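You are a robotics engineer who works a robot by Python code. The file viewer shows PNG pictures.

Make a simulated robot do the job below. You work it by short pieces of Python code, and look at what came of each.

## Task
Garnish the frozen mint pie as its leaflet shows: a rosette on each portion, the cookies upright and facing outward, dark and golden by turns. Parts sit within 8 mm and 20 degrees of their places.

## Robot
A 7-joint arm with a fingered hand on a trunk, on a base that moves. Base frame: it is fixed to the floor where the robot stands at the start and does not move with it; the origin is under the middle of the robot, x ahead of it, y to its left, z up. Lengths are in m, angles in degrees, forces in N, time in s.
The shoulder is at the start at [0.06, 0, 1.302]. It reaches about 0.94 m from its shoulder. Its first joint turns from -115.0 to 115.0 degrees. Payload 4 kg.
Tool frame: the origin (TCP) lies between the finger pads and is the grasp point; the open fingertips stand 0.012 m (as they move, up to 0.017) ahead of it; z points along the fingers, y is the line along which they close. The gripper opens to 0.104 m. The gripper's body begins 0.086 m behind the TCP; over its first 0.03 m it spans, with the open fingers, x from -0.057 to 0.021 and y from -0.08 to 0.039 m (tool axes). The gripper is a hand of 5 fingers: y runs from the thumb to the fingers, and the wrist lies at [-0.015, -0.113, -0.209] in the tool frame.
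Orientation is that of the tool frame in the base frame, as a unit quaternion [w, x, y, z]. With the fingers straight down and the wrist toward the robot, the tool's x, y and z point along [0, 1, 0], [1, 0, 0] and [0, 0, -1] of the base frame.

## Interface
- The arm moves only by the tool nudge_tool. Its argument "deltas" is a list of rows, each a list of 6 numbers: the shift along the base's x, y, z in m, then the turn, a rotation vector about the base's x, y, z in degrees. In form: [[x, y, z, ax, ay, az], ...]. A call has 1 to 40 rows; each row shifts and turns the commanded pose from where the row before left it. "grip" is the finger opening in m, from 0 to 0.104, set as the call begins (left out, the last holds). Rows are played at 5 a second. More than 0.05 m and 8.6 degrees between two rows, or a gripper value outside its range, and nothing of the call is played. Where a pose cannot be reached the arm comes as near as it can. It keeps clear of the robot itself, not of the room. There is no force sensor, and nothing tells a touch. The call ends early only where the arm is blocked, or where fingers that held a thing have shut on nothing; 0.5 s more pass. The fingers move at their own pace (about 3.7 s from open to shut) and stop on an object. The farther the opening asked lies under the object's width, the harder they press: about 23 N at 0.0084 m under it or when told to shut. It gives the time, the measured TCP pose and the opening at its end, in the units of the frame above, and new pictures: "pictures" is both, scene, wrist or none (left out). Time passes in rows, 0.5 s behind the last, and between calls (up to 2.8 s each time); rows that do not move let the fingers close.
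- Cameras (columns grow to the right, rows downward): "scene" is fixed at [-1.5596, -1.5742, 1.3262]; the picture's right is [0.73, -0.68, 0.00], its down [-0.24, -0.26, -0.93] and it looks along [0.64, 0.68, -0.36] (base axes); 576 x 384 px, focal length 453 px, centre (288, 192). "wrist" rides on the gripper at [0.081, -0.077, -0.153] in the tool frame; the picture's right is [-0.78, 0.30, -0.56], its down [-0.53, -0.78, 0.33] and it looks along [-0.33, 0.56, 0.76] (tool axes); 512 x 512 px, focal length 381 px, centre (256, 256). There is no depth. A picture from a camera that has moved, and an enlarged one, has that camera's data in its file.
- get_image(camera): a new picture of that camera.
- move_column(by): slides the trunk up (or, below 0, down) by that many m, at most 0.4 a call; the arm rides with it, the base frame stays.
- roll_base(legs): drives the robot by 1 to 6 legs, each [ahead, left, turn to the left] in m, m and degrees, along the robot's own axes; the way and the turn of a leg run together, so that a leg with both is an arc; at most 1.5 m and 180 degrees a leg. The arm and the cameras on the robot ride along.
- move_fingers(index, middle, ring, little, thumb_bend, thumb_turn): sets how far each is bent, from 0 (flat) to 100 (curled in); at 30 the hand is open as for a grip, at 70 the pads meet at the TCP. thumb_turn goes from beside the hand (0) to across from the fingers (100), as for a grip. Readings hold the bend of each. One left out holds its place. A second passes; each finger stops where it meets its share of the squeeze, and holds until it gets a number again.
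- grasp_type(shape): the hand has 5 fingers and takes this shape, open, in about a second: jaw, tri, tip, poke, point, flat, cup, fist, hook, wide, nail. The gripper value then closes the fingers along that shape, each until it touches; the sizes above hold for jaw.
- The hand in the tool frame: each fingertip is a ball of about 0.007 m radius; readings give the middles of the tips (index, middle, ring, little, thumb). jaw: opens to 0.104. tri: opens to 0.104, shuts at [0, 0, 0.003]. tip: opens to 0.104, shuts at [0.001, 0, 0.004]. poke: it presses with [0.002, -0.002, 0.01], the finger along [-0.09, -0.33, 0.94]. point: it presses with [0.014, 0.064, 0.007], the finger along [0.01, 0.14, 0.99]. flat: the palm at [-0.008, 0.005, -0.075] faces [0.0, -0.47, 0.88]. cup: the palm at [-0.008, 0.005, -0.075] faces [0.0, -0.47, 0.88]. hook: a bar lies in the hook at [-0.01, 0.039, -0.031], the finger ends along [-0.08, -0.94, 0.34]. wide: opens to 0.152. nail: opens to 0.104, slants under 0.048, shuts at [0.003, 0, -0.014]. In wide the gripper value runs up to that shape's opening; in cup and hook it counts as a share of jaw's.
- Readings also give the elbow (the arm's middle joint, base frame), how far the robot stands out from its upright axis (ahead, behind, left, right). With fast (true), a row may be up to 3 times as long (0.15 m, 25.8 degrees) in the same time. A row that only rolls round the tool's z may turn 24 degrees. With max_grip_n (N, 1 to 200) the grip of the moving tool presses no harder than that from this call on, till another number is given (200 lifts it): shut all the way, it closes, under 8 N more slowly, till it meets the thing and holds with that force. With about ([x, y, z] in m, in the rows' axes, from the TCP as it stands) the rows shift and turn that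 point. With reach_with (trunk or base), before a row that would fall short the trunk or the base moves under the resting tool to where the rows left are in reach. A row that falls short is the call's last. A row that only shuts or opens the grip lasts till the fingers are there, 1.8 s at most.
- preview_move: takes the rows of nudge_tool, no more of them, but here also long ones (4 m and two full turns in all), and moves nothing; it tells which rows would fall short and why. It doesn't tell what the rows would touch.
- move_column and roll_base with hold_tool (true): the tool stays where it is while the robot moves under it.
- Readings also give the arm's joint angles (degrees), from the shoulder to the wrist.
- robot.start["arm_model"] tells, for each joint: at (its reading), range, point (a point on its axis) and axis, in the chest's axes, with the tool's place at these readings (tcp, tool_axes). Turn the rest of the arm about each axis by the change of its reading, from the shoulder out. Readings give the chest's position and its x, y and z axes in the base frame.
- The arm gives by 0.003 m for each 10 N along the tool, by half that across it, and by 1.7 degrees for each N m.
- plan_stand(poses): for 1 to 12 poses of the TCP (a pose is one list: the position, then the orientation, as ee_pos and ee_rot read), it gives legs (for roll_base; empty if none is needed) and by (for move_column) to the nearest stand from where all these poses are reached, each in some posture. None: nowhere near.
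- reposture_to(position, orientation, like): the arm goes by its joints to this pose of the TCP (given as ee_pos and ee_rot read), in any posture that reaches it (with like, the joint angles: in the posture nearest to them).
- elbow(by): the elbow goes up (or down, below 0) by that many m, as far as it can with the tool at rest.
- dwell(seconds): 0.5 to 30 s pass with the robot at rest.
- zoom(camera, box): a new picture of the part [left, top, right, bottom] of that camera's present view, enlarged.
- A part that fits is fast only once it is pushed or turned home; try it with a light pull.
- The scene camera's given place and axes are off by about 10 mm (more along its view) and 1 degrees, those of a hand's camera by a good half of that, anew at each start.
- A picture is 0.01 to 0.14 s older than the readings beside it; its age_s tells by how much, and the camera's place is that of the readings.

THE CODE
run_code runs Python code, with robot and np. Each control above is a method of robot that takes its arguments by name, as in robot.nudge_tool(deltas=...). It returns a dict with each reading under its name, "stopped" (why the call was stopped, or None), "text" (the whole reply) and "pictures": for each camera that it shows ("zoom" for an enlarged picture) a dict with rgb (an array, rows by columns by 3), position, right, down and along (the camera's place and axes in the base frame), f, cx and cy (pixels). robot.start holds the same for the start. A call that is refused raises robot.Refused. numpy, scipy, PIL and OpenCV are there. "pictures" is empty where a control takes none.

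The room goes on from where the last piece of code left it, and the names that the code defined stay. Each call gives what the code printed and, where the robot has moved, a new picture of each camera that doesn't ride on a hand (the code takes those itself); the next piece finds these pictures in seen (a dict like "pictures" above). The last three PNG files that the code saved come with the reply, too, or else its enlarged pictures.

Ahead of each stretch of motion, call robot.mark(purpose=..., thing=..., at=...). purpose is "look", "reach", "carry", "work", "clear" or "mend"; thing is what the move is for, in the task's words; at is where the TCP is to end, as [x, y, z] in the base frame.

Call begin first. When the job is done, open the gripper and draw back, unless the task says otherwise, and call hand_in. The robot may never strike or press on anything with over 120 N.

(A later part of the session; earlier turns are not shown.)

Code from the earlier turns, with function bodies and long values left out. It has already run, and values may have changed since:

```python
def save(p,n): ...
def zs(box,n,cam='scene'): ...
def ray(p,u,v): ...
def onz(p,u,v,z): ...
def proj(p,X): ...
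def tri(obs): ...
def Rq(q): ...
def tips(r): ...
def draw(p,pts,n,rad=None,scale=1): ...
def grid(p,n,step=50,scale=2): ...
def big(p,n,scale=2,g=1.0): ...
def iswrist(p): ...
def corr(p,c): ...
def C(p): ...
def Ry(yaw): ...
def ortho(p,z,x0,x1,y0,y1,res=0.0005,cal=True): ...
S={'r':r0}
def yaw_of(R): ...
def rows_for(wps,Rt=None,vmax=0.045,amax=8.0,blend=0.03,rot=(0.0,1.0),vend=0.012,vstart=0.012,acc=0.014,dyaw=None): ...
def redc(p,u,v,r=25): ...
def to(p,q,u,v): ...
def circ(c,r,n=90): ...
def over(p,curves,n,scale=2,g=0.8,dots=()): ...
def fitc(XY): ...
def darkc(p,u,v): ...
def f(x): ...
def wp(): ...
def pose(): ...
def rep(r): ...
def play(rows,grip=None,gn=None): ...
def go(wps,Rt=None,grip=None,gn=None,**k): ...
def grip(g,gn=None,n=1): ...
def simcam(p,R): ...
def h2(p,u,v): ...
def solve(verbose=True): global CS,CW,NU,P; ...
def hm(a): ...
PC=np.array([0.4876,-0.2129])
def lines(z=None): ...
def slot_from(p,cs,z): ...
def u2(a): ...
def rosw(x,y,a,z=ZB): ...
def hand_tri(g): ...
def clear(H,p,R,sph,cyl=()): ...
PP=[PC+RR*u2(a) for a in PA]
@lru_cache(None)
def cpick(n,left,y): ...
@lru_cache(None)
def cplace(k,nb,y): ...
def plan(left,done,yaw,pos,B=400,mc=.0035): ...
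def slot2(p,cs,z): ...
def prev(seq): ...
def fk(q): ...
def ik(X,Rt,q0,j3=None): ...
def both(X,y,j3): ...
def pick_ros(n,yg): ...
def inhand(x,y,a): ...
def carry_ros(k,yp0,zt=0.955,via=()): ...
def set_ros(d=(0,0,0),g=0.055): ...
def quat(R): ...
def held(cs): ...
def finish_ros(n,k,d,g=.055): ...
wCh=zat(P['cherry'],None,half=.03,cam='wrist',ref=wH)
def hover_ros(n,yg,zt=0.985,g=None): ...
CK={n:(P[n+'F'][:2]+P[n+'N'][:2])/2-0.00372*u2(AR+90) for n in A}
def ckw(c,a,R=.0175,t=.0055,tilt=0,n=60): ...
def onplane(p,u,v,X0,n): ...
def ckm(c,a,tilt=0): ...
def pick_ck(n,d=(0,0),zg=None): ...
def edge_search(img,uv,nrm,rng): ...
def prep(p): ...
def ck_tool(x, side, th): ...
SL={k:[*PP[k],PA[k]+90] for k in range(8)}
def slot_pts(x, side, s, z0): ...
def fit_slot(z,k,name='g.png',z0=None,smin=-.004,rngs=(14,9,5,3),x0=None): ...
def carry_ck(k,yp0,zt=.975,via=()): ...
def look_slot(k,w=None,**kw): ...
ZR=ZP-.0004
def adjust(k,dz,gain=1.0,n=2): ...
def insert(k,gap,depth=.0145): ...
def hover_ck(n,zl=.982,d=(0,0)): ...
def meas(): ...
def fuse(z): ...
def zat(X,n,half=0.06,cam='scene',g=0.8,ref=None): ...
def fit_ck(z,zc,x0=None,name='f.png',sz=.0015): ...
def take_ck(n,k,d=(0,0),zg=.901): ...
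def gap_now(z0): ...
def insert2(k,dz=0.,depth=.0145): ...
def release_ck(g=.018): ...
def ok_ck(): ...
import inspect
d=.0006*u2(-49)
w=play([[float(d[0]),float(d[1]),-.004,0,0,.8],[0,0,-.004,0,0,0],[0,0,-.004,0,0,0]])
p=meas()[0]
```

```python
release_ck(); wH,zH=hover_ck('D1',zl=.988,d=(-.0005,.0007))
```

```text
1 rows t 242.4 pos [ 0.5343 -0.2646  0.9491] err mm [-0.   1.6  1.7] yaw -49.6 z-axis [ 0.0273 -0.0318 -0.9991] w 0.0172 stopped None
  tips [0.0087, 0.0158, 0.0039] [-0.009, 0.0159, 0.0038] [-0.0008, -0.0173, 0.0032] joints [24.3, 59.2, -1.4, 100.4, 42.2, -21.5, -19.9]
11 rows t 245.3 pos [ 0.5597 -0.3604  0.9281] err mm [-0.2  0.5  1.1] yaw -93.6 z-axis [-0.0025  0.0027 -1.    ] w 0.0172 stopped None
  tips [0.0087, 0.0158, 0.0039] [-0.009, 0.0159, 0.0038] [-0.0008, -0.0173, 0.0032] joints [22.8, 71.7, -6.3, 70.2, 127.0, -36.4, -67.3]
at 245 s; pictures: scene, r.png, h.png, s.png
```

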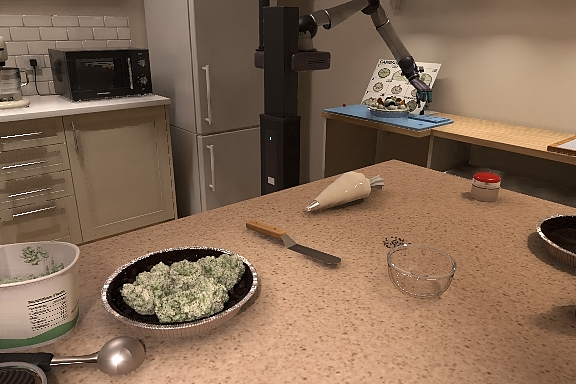

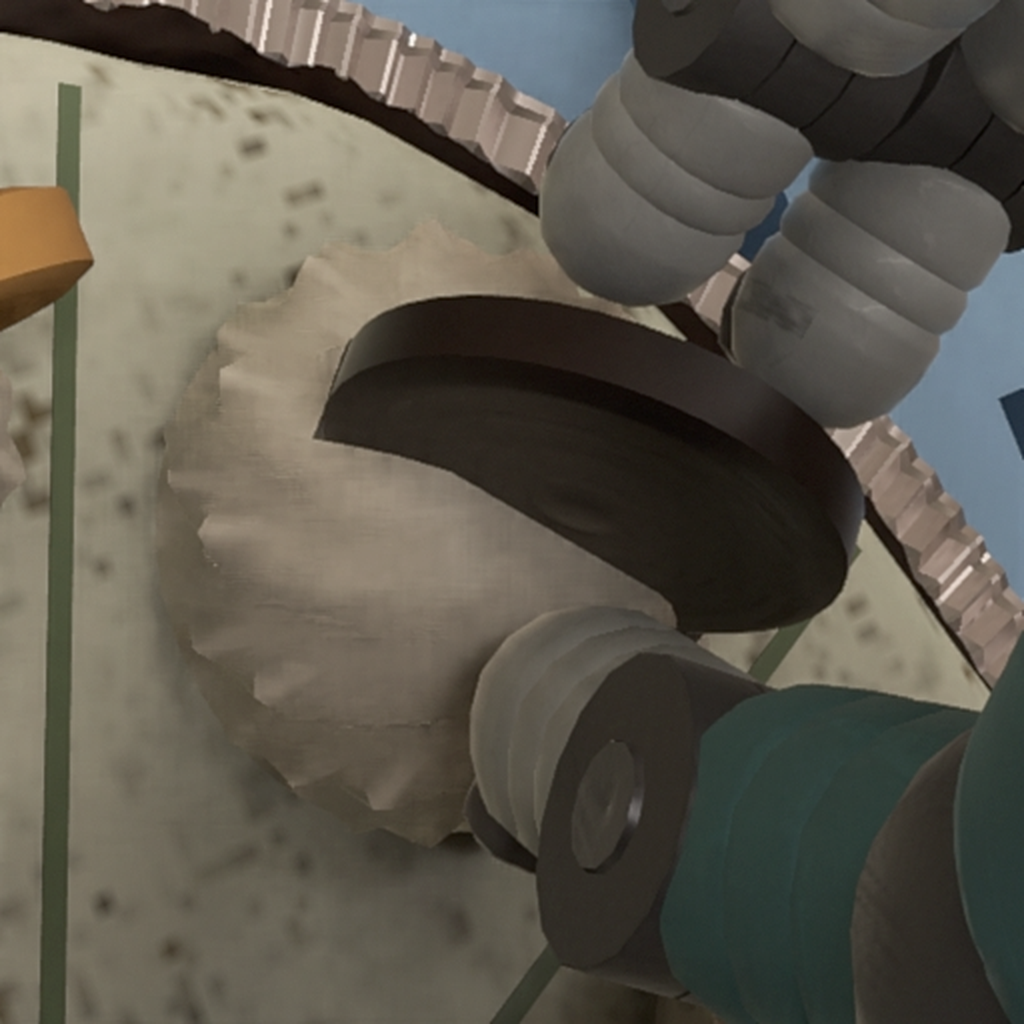

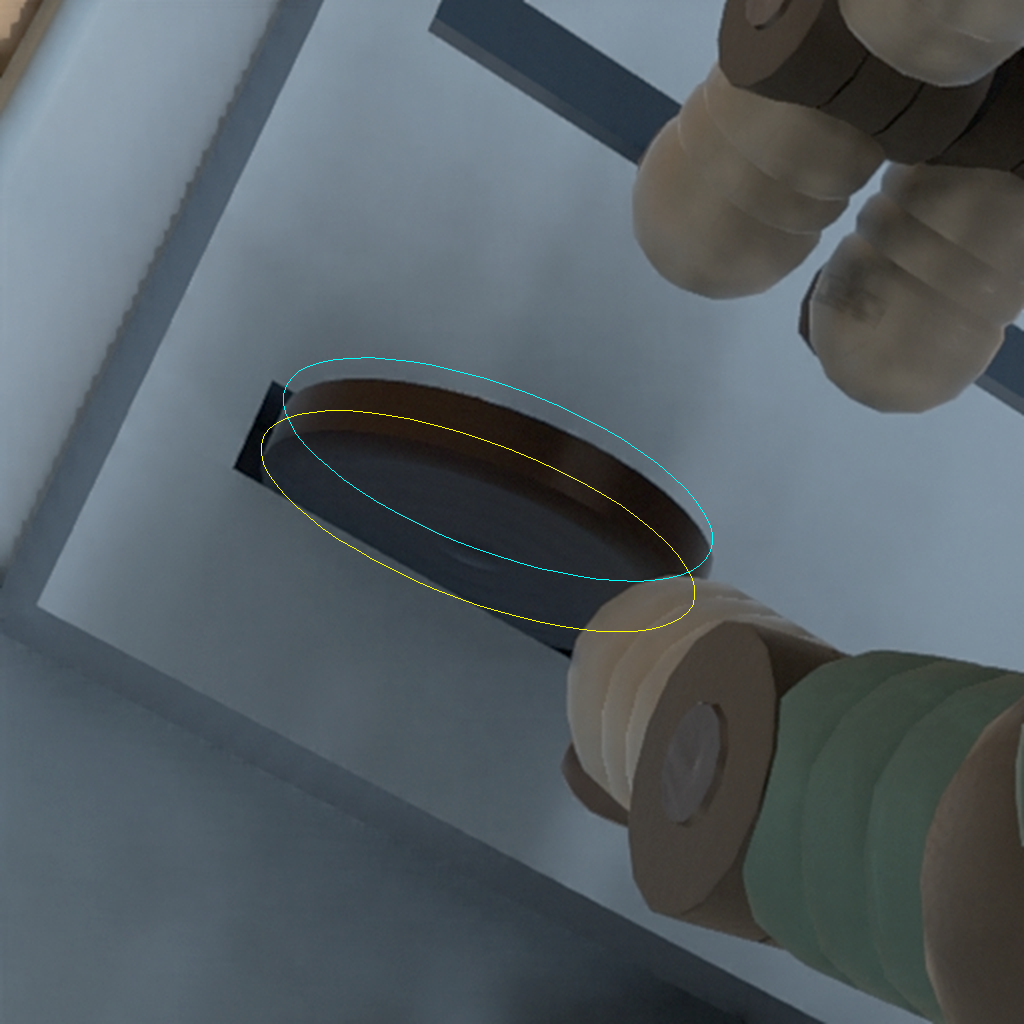

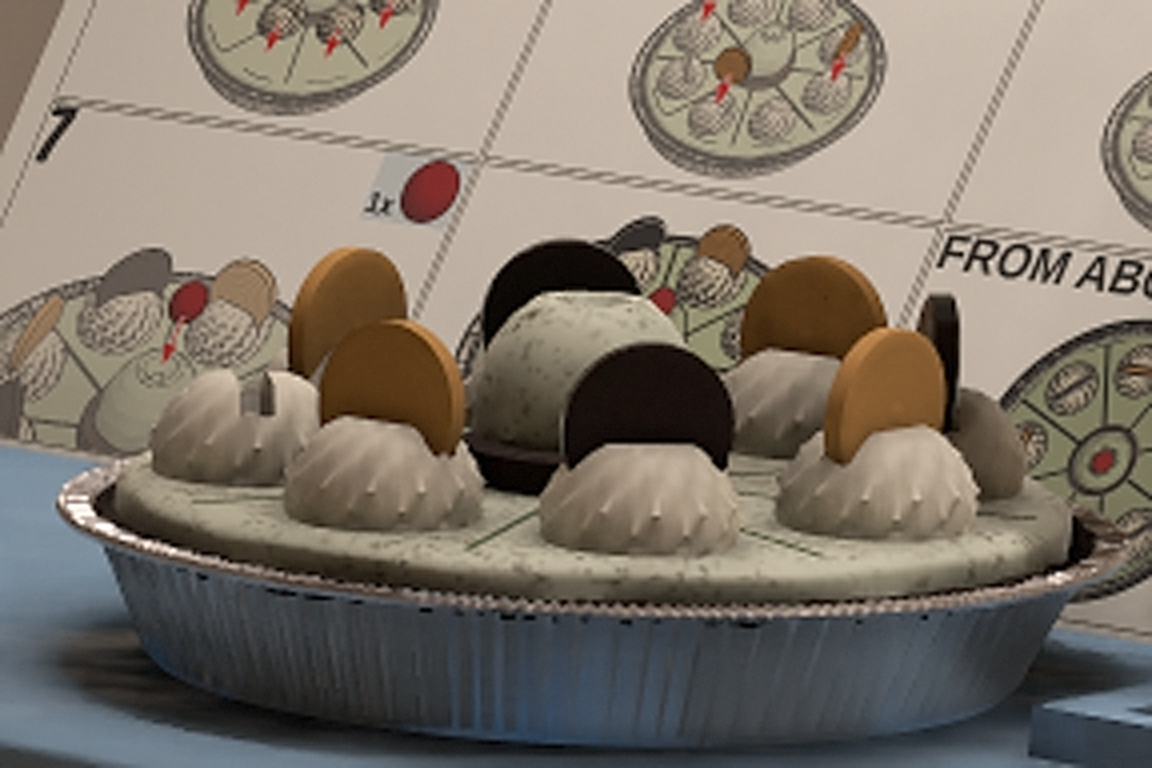

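```python
c=CK['D1']; print(SL[3],PP[3])
prev([([*c,.9007],-93.75),([*c,.995],-93.75),([*PP[3],1.003],-48.5),([*PP[3],.947],-48.5)])
```

```text
[np.float64(0.44015513549190616), np.float64(-0.15394506470716515), np.float64(42.62925403215522)] [ 0.4388 -0.1577]
every row is in reach
fingertips at the last pose, as now bent (base frame): [[0.456, -0.164, 0.944], [0.443, -0.175, 0.944], [0.416, -0.168, 1.003], [0.406, -0.175, 1.009], [0.427, -0.145, 0.945]]
at 245 s; pictures: scene
```

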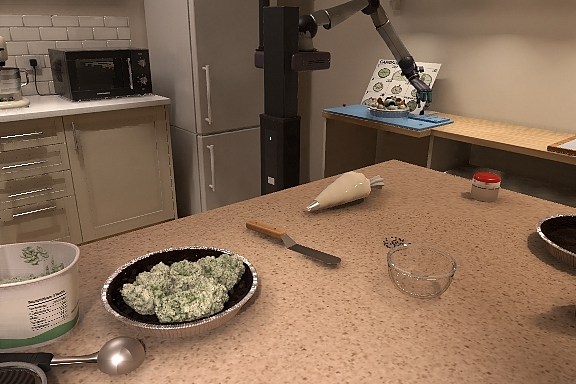

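```python
take_ck('D1',3,(-.0005,.0007),.9005); assert ok_ck(); carry_ck(3,-48,zt=1.006)
```

```text
3 rows t 246.3 pos [ 0.558  -0.36    0.9013] err mm [-1.9  0.9  0.8] yaw -93.5 z-axis [-0.0025  0.0028 -1.    ] w 0.0172 stopped None
  tips [0.0087, 0.0158, 0.0039] [-0.009, 0.0159, 0.0038] [-0.0008, -0.0173, 0.0032] joints [22.7, 75.3, -6.6, 68.1, 126.0, -35.4, -65.4]
1 rows t 247.9 pos [ 0.5583 -0.3602  0.9009] err mm [-1.6  0.8  0.4] yaw -93.5 z-axis [-0.0024  0.0016 -1.    ] w 0.0012 stopped None
  tips [0.0089, 0.0088, 0.0041] [-0.0079, 0.0077, 0.0053] [0.0001, -0.0083, 0.0024] joints [22.7, 75.4, -6.6, 68.0, 126.0, -35.5, -65.4]
3 rows t 249.1 pos [ 0.5591 -0.3601  0.9294] err mm [-0.7  0.8  0.9] yaw -93.5 z-axis [-0.0009  0.0013 -1.    ] w 0.0008 stopped None
  tips [0.0089, 0.0088, 0.0041] [-0.0081, 0.0077, 0.0041] [0.0001, -0.0083, 0.0024] joints [22.6, 71.4, -6.7, 70.5, 127.4, -36.2, -67.5]
cookie in hand mm [ 0.98 -0.31 12.52] yaw 3.8 tilt 1.7 R 18.00 t 4.40 med res 0.04
yaw -47.37074596784478 [ 0.4394 -0.1546  0.9689]
13 rows t 253.1 pos [ 0.4402 -0.1538  0.9691] err mm [0.8 0.8 0.2] yaw -43.8 z-axis [ 0.0144 -0.0206 -0.9997] w 0.0017 stopped None
  tips [0.0084, 0.0083, 0.0048] [-0.0081, 0.0077, 0.0041] [0.0014, -0.0094, 0.0031] joints [-40.4, 83.8, -60.1, 125.4, 144.4, 39.7, -70.1]
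cookie in hand mm [ 1.04 -0.89 12.13] yaw 5.0 tilt 1.5 R 18.00 t 4.43 med res 0.05
slot [ 0.4397 -0.1544] angle 42.0 (tool x 46.2) half 3.76 med res 0.34 from place mm [0.8 3.3]
shift needed mm: along -1.67 across(tool y) 0.70  turn 0.8  gap 5.0
at 253 s; pictures: scene, h.png, g.png, s.png
```

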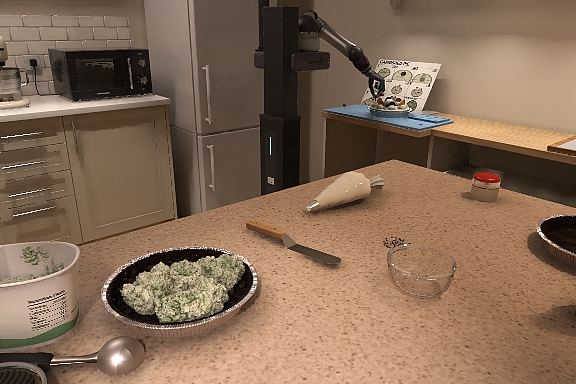

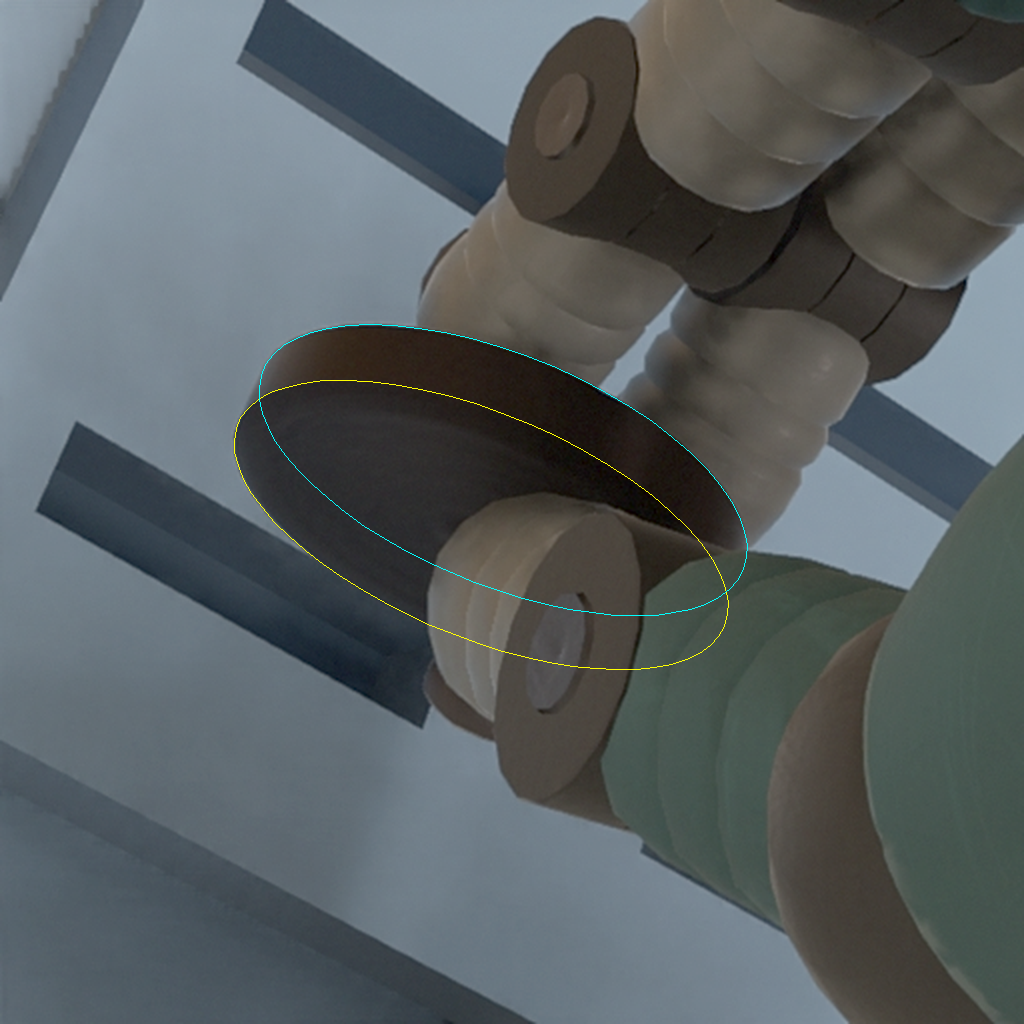

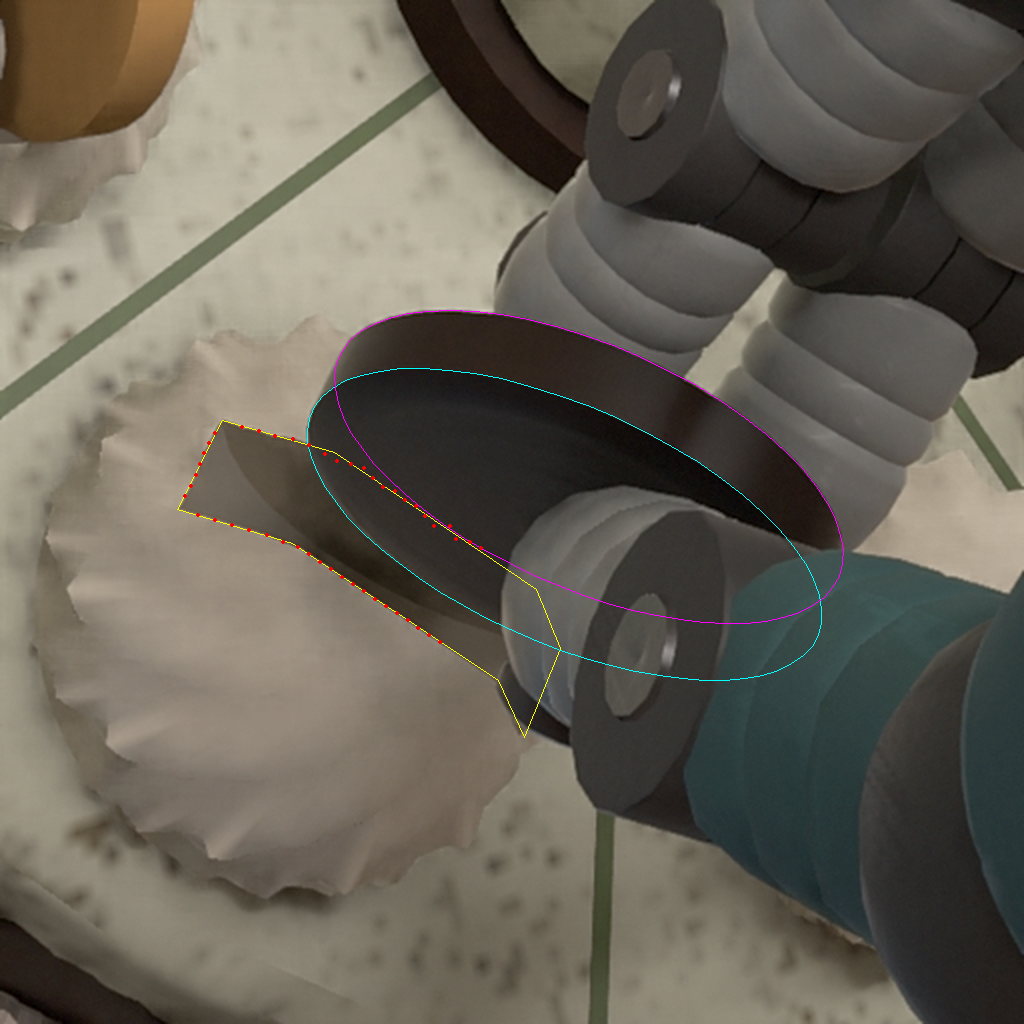

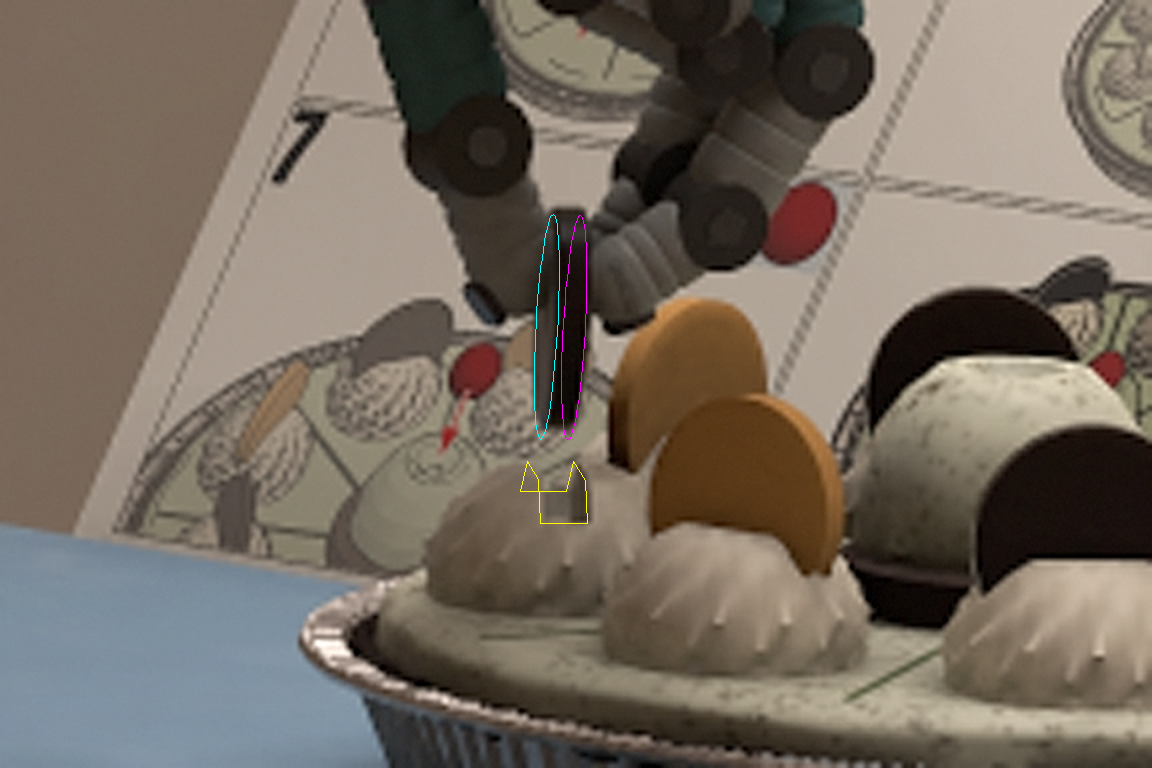

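```python
print(insert2(3,0.0005,depth=.015))
```

```text
slot [ 0.4397 -0.1547] angle 42.0 (tool x 46.2) half 3.77 med res 0.39 from place mm [0.9 3. ]
shift needed mm: along -1.85 across(tool y) 0.93  turn 0.8  gap 5.5
3 rows t 254.1 pos [ 0.4385 -0.1551  0.9618] err mm [-0.2  1.4  1.4] yaw -42.7 z-axis [ 0.0142 -0.0207 -0.9997] w 0.0012 stopped None
  tips [0.0084, 0.0083, 0.0048] [-0.0081, 0.0077, 0.0041] [0.0014, -0.0094, 0.0031] joints [-40.2, 85.9, -59.6, 125.0, 146.3, 41.2, -71.2]
cookie in hand mm [ 0.95 -0.78 12.32] yaw 4.9 tilt 1.5 R 18.00 t 4.44 med res 0.05
3 rows t 255.2 pos [ 0.4402 -0.1559  0.9499] err mm [1.5 0.7 1.5] yaw -42.7 z-axis [ 0.0144 -0.0201 -0.9997] w 0.0012 stopped None
  tips [0.0084, 0.0083, 0.0048] [-0.0081, 0.0077, 0.0041] [0.0014, -0.0094, 0.0031] joints [-40.1, 87.9, -58.5, 124.0, 148.3, 41.3, -71.2]
True
at 255 s; pictures: scene, g.png, s.png
```

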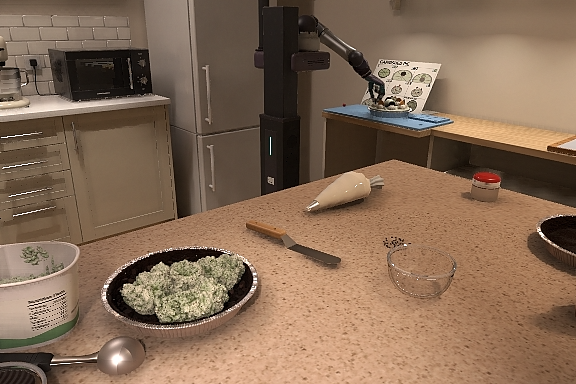

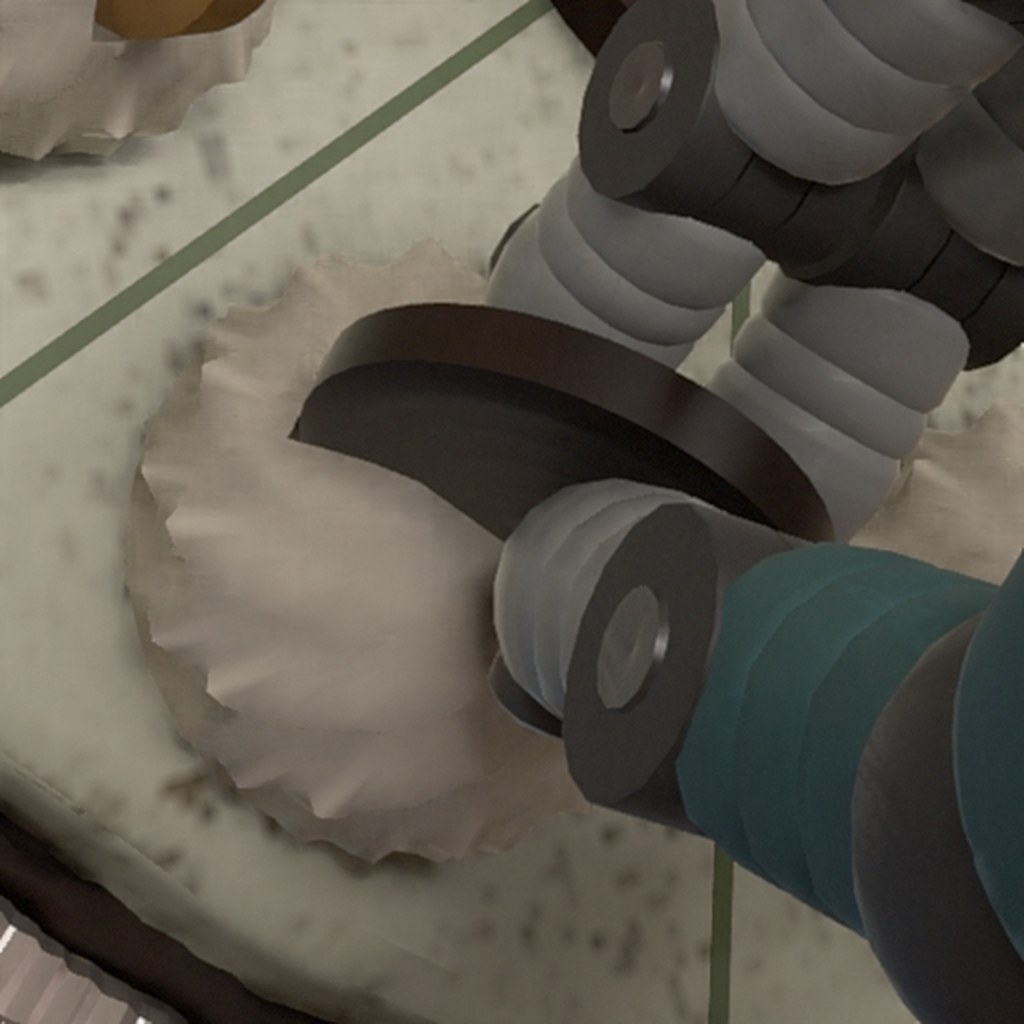

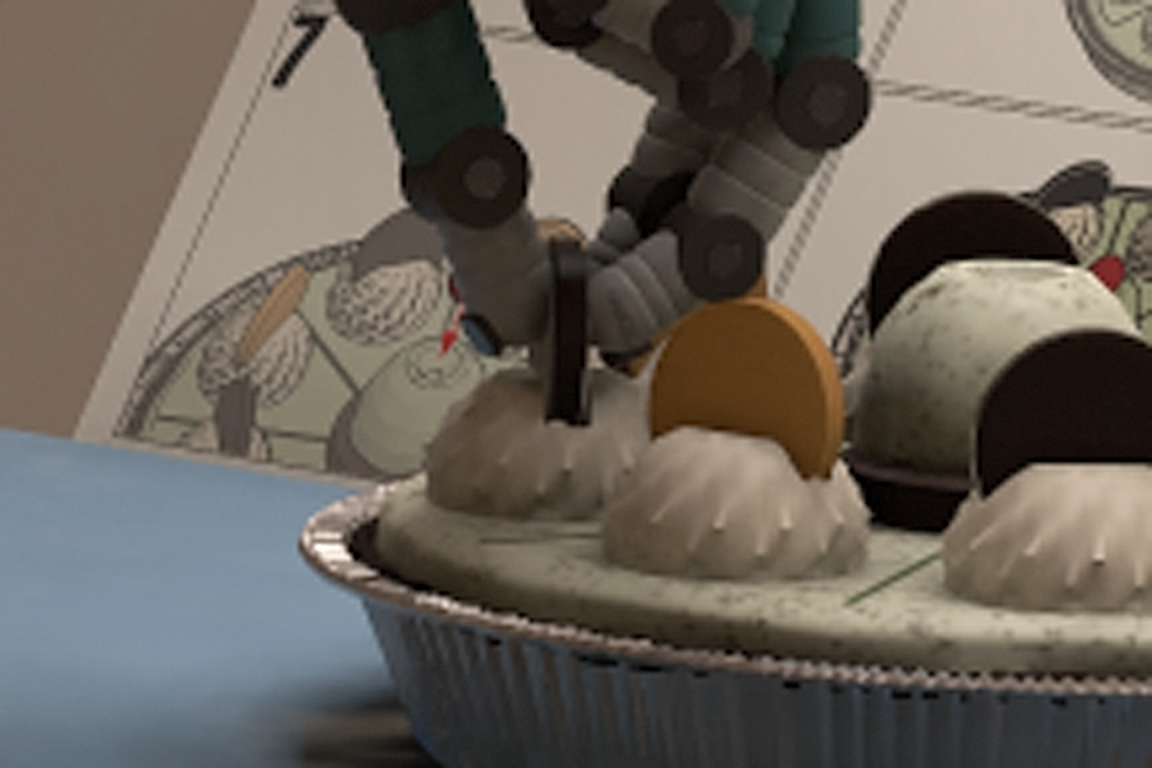

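```python
ch=np.array(P['cherry']); print(ch)
s=zat(ch,None,half=.03); over(s,[circ(ch,.0095)] if 'z' in inspect.signature(circ).parameters or True else [], 's.png')
over(wCh,[],'h.png')
p=pose()[0]
for yw in (-45,-60,-75,-90):
    print(yw); prev([([p[0],p[1],.988],yaw_of(pose()[1])),([ch[0],ch[1],.975],yw),([ch[0],ch[1],.886],yw),([ch[0],ch[1],.99],yw),([*PC,.995],yw),([*PC,.963],yw)])
```

```text
[0.5053 0.1088 0.883 ]
-45
every row is in reach
fingertips at the last pose, as now bent (base frame): [[0.5, -0.211, 0.96], [0.488, -0.223, 0.96], [0.466, -0.226, 1.029], [0.457, -0.233, 1.034], [0.483, -0.205, 0.961]]
-60
every row is in reach
fingertips at the last pose, as now bent (base frame): [[0.5, -0.215, 0.96], [0.485, -0.222, 0.96], [0.464, -0.22, 1.029], [0.453, -0.225, 1.034], [0.485, -0.204, 0.961]]
-75
every row is in reach
fingertips at the last pose, as now bent (base frame): [[0.499, -0.218, 0.96], [0.482, -0.221, 0.96], [0.462, -0.213, 1.029], [0.451, -0.215, 1.034], [0.487, -0.203, 0.961]]
-90
every row is in reach
fingertips at the last pose, as now bent (base frame): [[0.497, -0.22, 0.96], [0.48, -0.219, 0.96], [0.463, -0.206, 1.029], [0.451, -0.205, 1.034], [0.489, -0.203, 0.961]]
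at 255 s; pictures: scene, s.png, h.png
```

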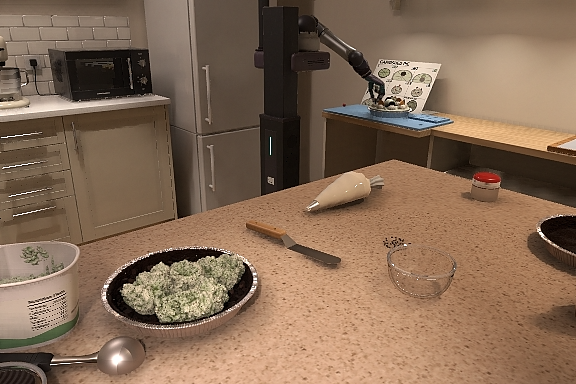

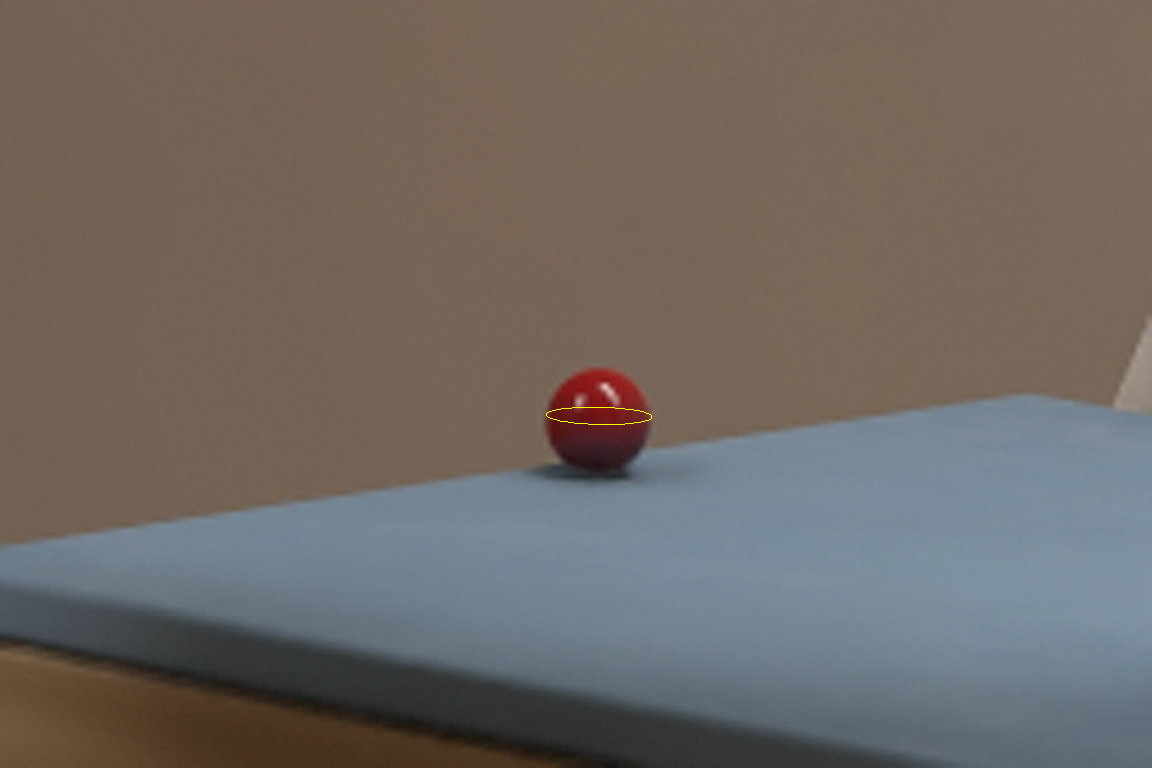

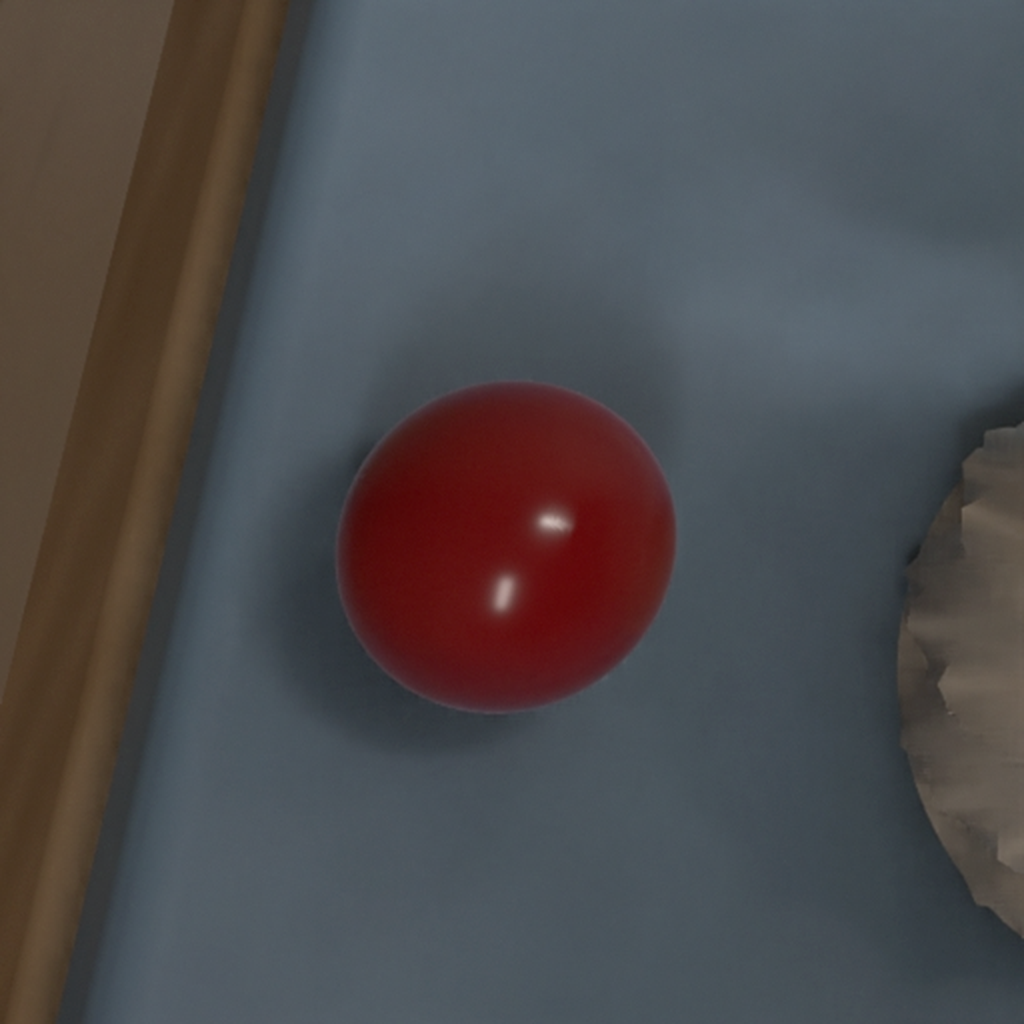

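```python
release_ck()
p=pose()[0]; YC=-68
robot.mark(purpose='reach',thing='cherry',at=[float(ch[0]),float(ch[1]),0.886])
wC=go([[p[0],p[1],.990],[ch[0],ch[1],.975],[ch[0],ch[1],.915]],Ry(YC),grip=.032,blend=.03,rot=(0.12,0.8),vend=.008,vstart=.008,acc=.012)
zC=zat(ch,None,half=.04,cam='wrist',ref=wC)
def ballw(pic,c,r=.0095):
    q=C(pic); d=np.array(c)-np.array(q['position']); D=np.linalg.norm(d); d/=D
    a=np.cross(d,[0,0,1.]); a/=np.linalg.norm(a); b=np.cross(d,a); t=np.linspace(0,2*np.pi,73)
    rr=r/np.sqrt(1-(r/D)**2)
    return np.array(c)+rr*(np.outer(np.cos(t),a)+np.outer(np.sin(t),b))
over(zC,[ballw(zC,ch)],'h.png',g=.7)
sC=zat(ch+[0,0,.015],None,half=.035); over(sC,[ballw(sC,ch)],'g.png')
zat([*PC,.93],'s.png',half=.085);
```

```text
1 rows t 256.6 pos [ 0.4403 -0.1557  0.9498] err mm [1.6 0.9 1.4] yaw -42.7 z-axis [ 0.0145 -0.02   -0.9997] w 0.0186 stopped None
  tips [0.009, 0.0153, 0.0045] [-0.0087, 0.017, 0.0039] [0.0001, -0.017, 0.0032] joints [-40.1, 87.9, -58.5, 124.0, 148.3, 41.3, -71.2]
13 rows t 259.8 pos [0.5052 0.1098 0.9149] err mm [-0.1  1.1 -0.1] yaw -67.8 z-axis [-0.0016 -0.0003 -1.    ] w 0.0303 stopped None
  tips [0.0083, 0.0231, 0.0046] [-0.0087, 0.0239, 0.0041] [0.0007, -0.024, 0.0038] joints [-40.8, 66.3, -16.1, 94.8, 139.6, -34.3, -42.3]
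at 260 s; pictures: scene, h.png, g.png, s.png
```

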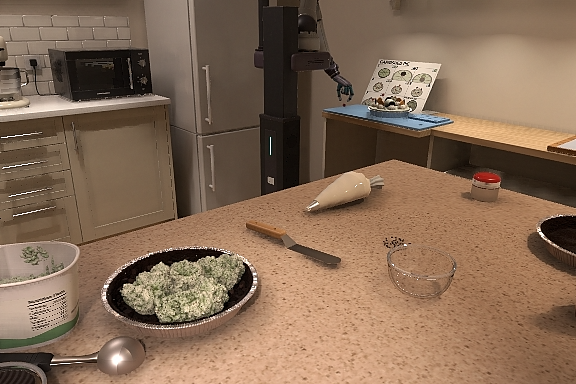

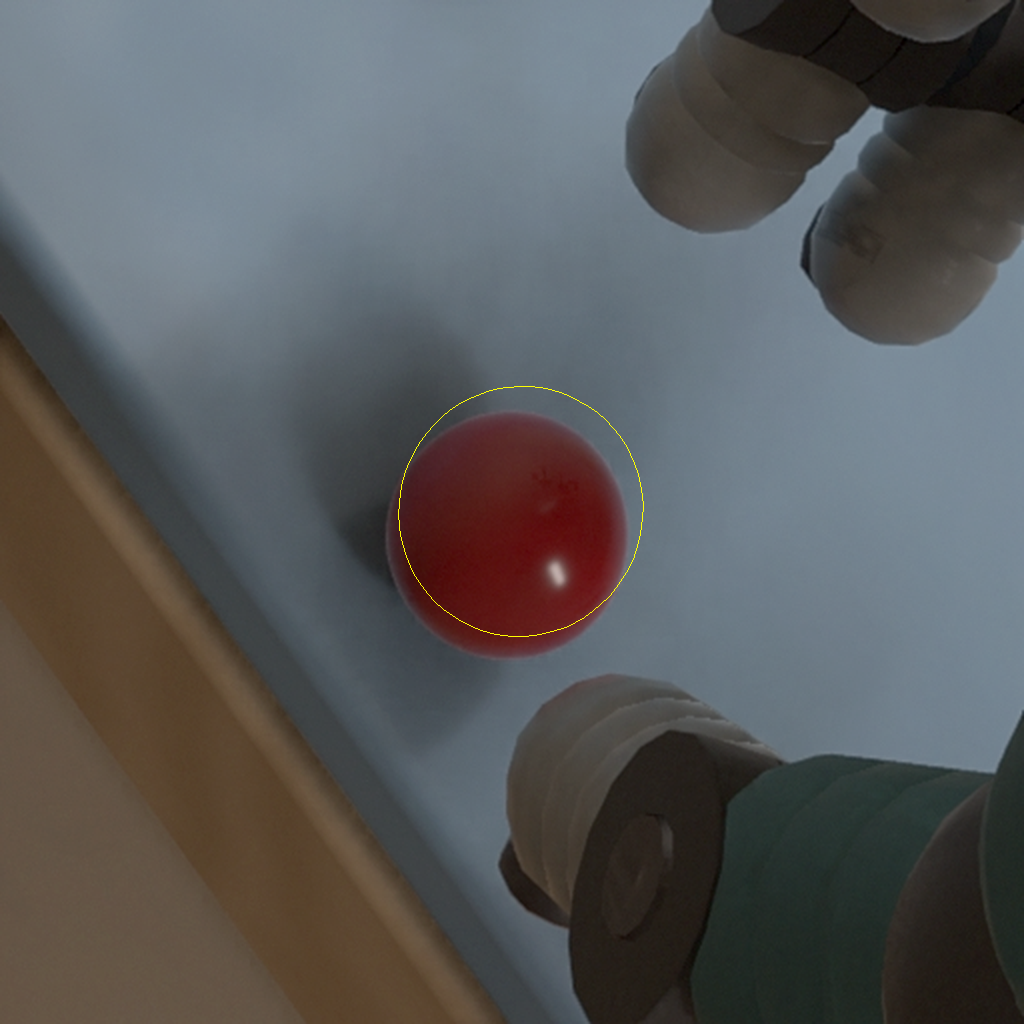

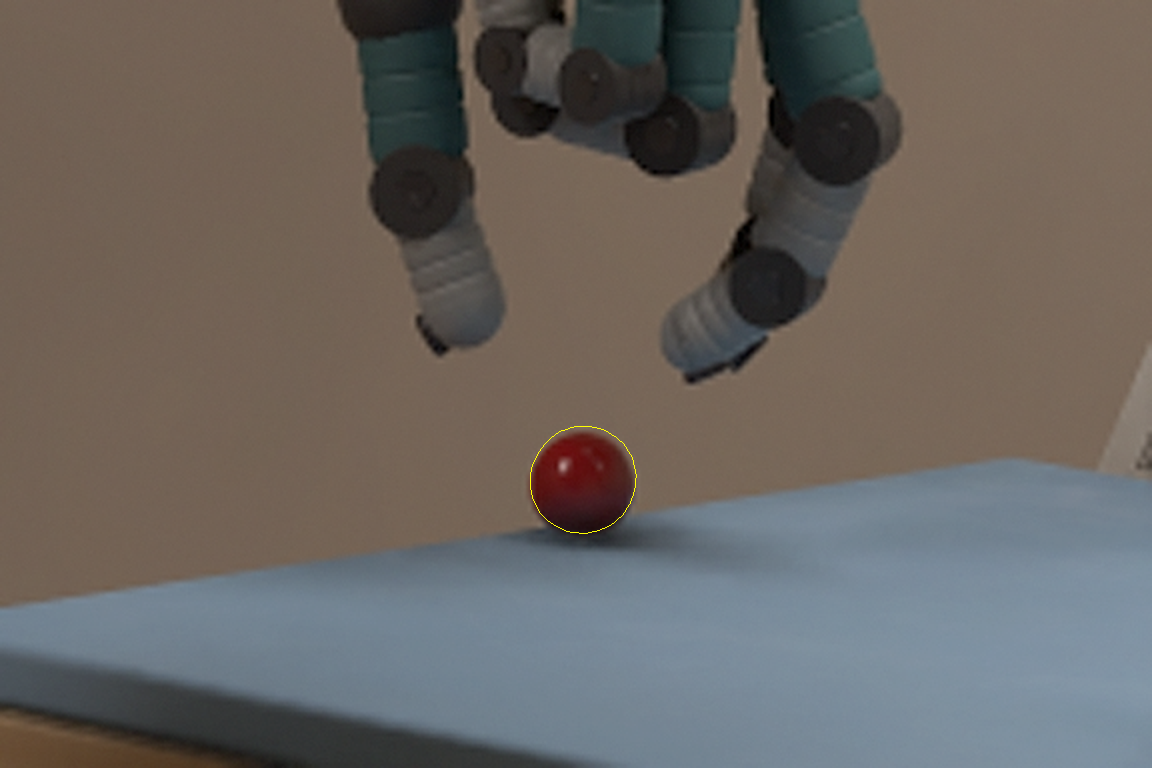

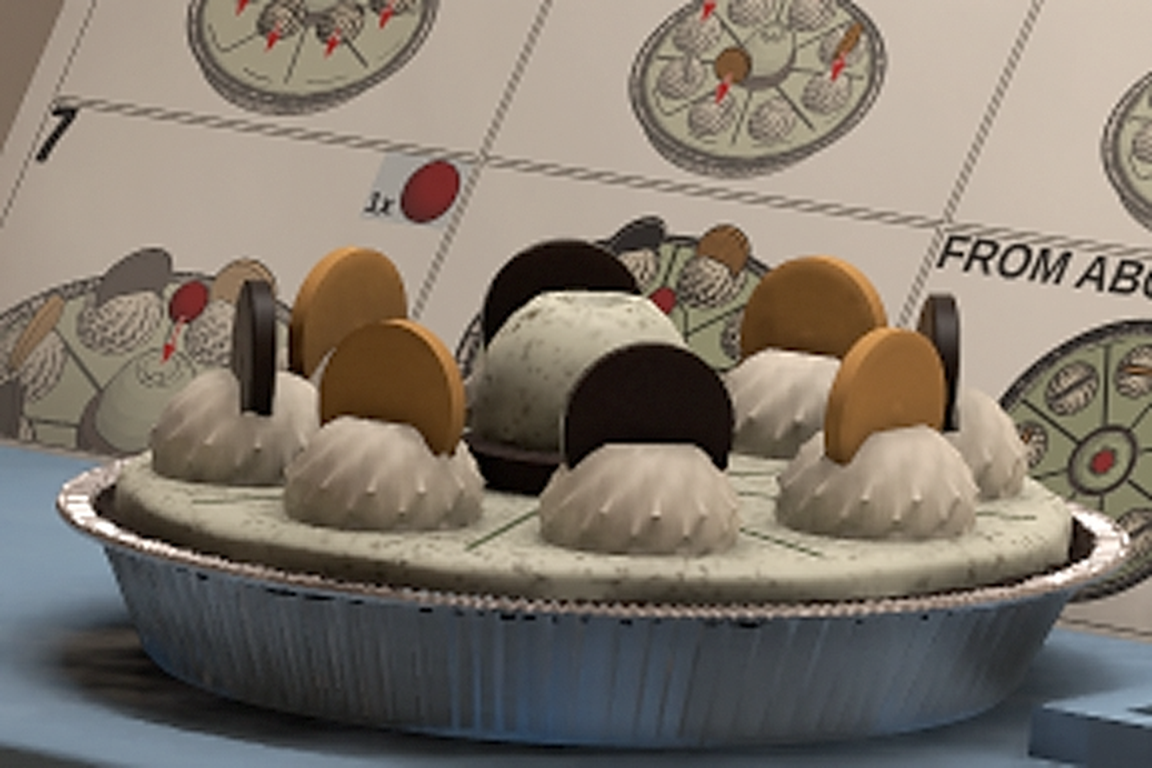

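```python
a=redc(zC,253,267); b=redc(sC,291,243); print(a[1:],b[1:])
for z in (.880,.881,.882): print(z,onz(C(zC),253.3,267.5,z))
print(tri([(C(zC),253.3,267.5),(C(sC),291.5,243)]))
p,R=meas(); r=S['r']; print([k for k in r.keys()])
tips=np.array([[0.0083, 0.0231, 0.0046],[-0.0087, 0.0239, 0.0041],[0.0007, -0.024, 0.0038]])
over(sC,[ballw(sC,p+R@t,rr) for t,rr in zip(tips,(.007,.007,.008))],'g.png')
over(zC,[ballw(zC,p+R@t,rr) for t,rr in zip(tips,(.007,.007,.008))],'h.png',g=.7)
```

```text
(253.4495635608438, 268.72583969644444) (290.1530192559357, 240.220134604599)
0.88 [0.5039 0.1095 0.88  ]
0.881 [0.5042 0.11   0.881 ]
0.882 [0.5045 0.1106 0.882 ]
(array([0.5049, 0.1096, 0.8816]), [np.float64(0.0009143706718883632), np.float64(0.0009143706718884858)])
['stopped', 'text', 'time', 'ee_pos', 'ee_rot', 'width', 'shape', 'bend', 'fingertips', 'joint angles', 'elbow', "joints allow a turn about the tool's z of", 'trunk travel left (down, up)', 'robot x, y, heading', 'stands out', 'chest position', 'chest axes', 'pictures']
at 260 s; pictures: g.png, h.png
```

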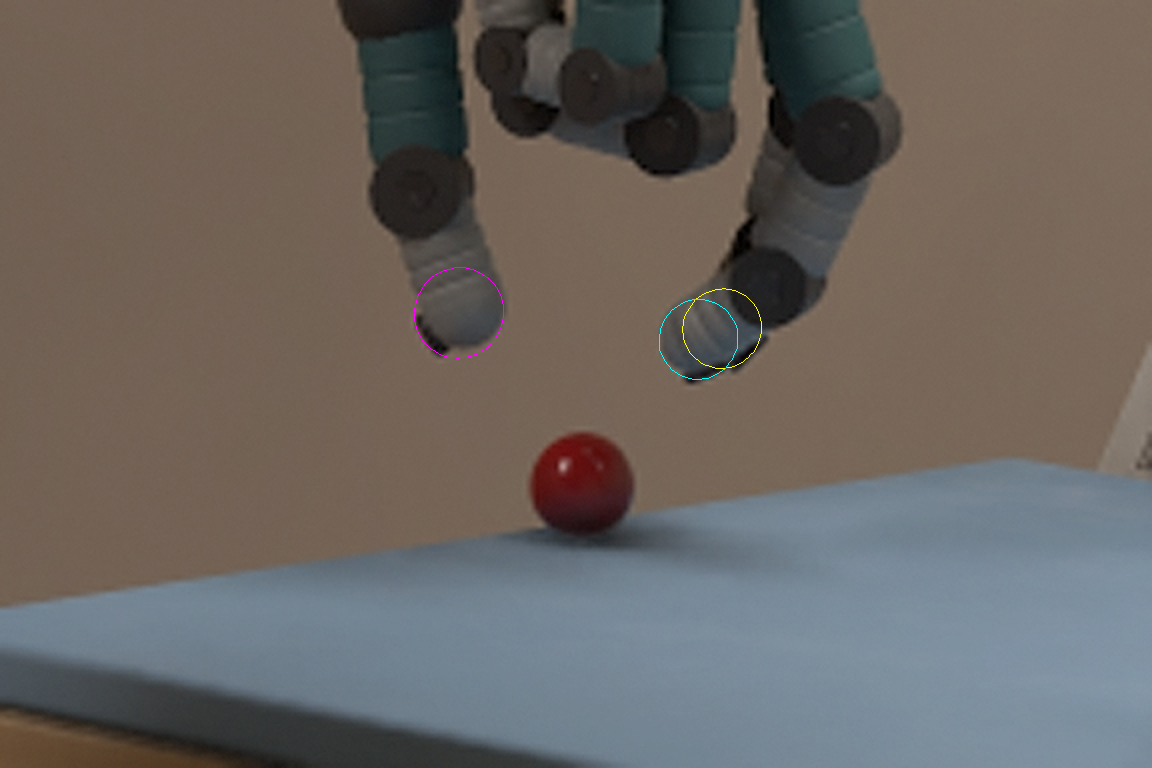

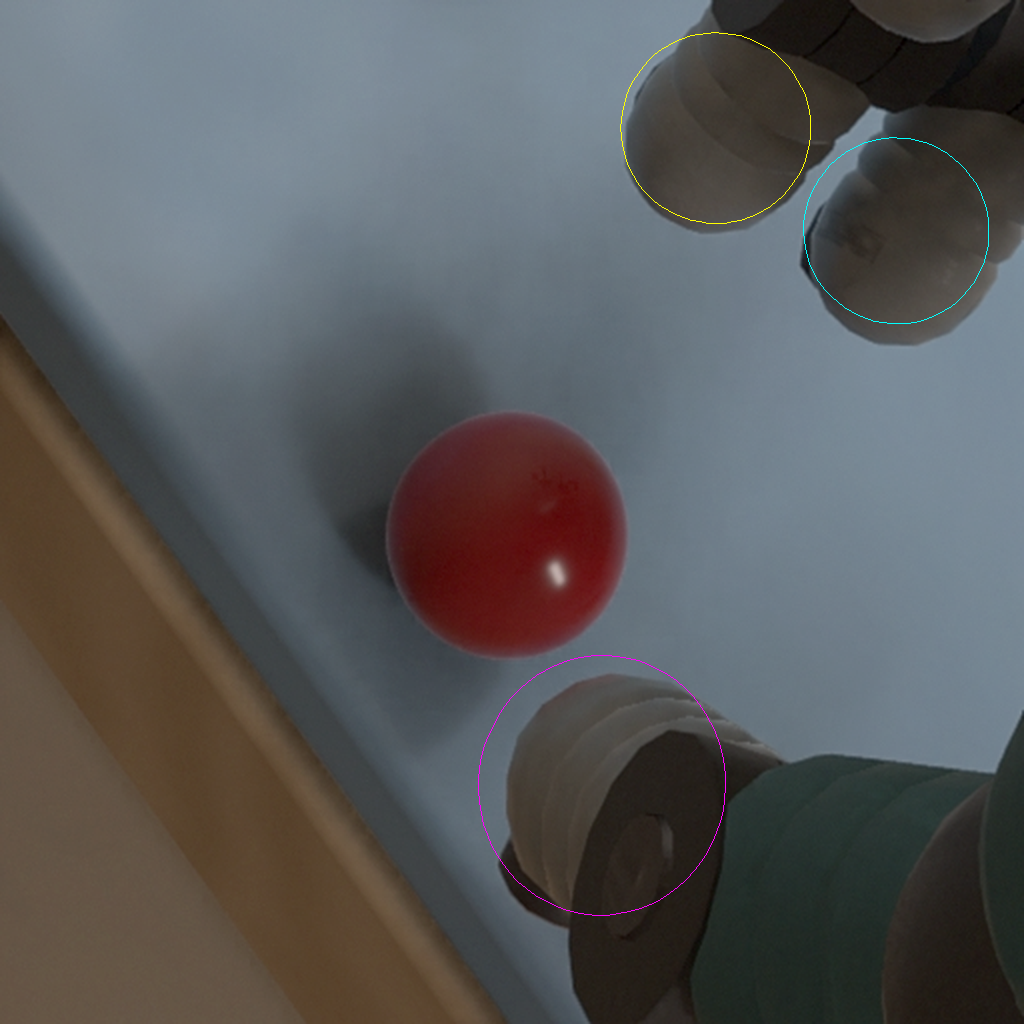

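```python
w=go([[.5045,.1098,.8862]],Ry(YC),vend=.006,vstart=.012,acc=.008)
cw=np.array([.5045,.110,.8816])
z=zat(cw,None,half=.035,cam='wrist',ref=w); p,R=meas(); over(z,[ballw(z,p+R@np.array([0,.0005,p[2]-.8813]))],'h.png',g=.7)
zat(cw+[0,0,.01],'g.png',half=.035);
```

```text
4 rows t 261.8 pos [0.5039 0.1108 0.8862] err mm [-0.6  1.   0. ] yaw -67.8 z-axis [ 0.0015 -0.0003 -1.    ] w 0.0303 stopped None
  tips [0.0083, 0.0231, 0.0046] [-0.0087, 0.0239, 0.0041] [0.0007, -0.024, 0.0038] joints [-41.7, 70.6, -16.8, 92.5, 140.4, -32.7, -41.0]
at 262 s; pictures: scene, h.png, g.png
```

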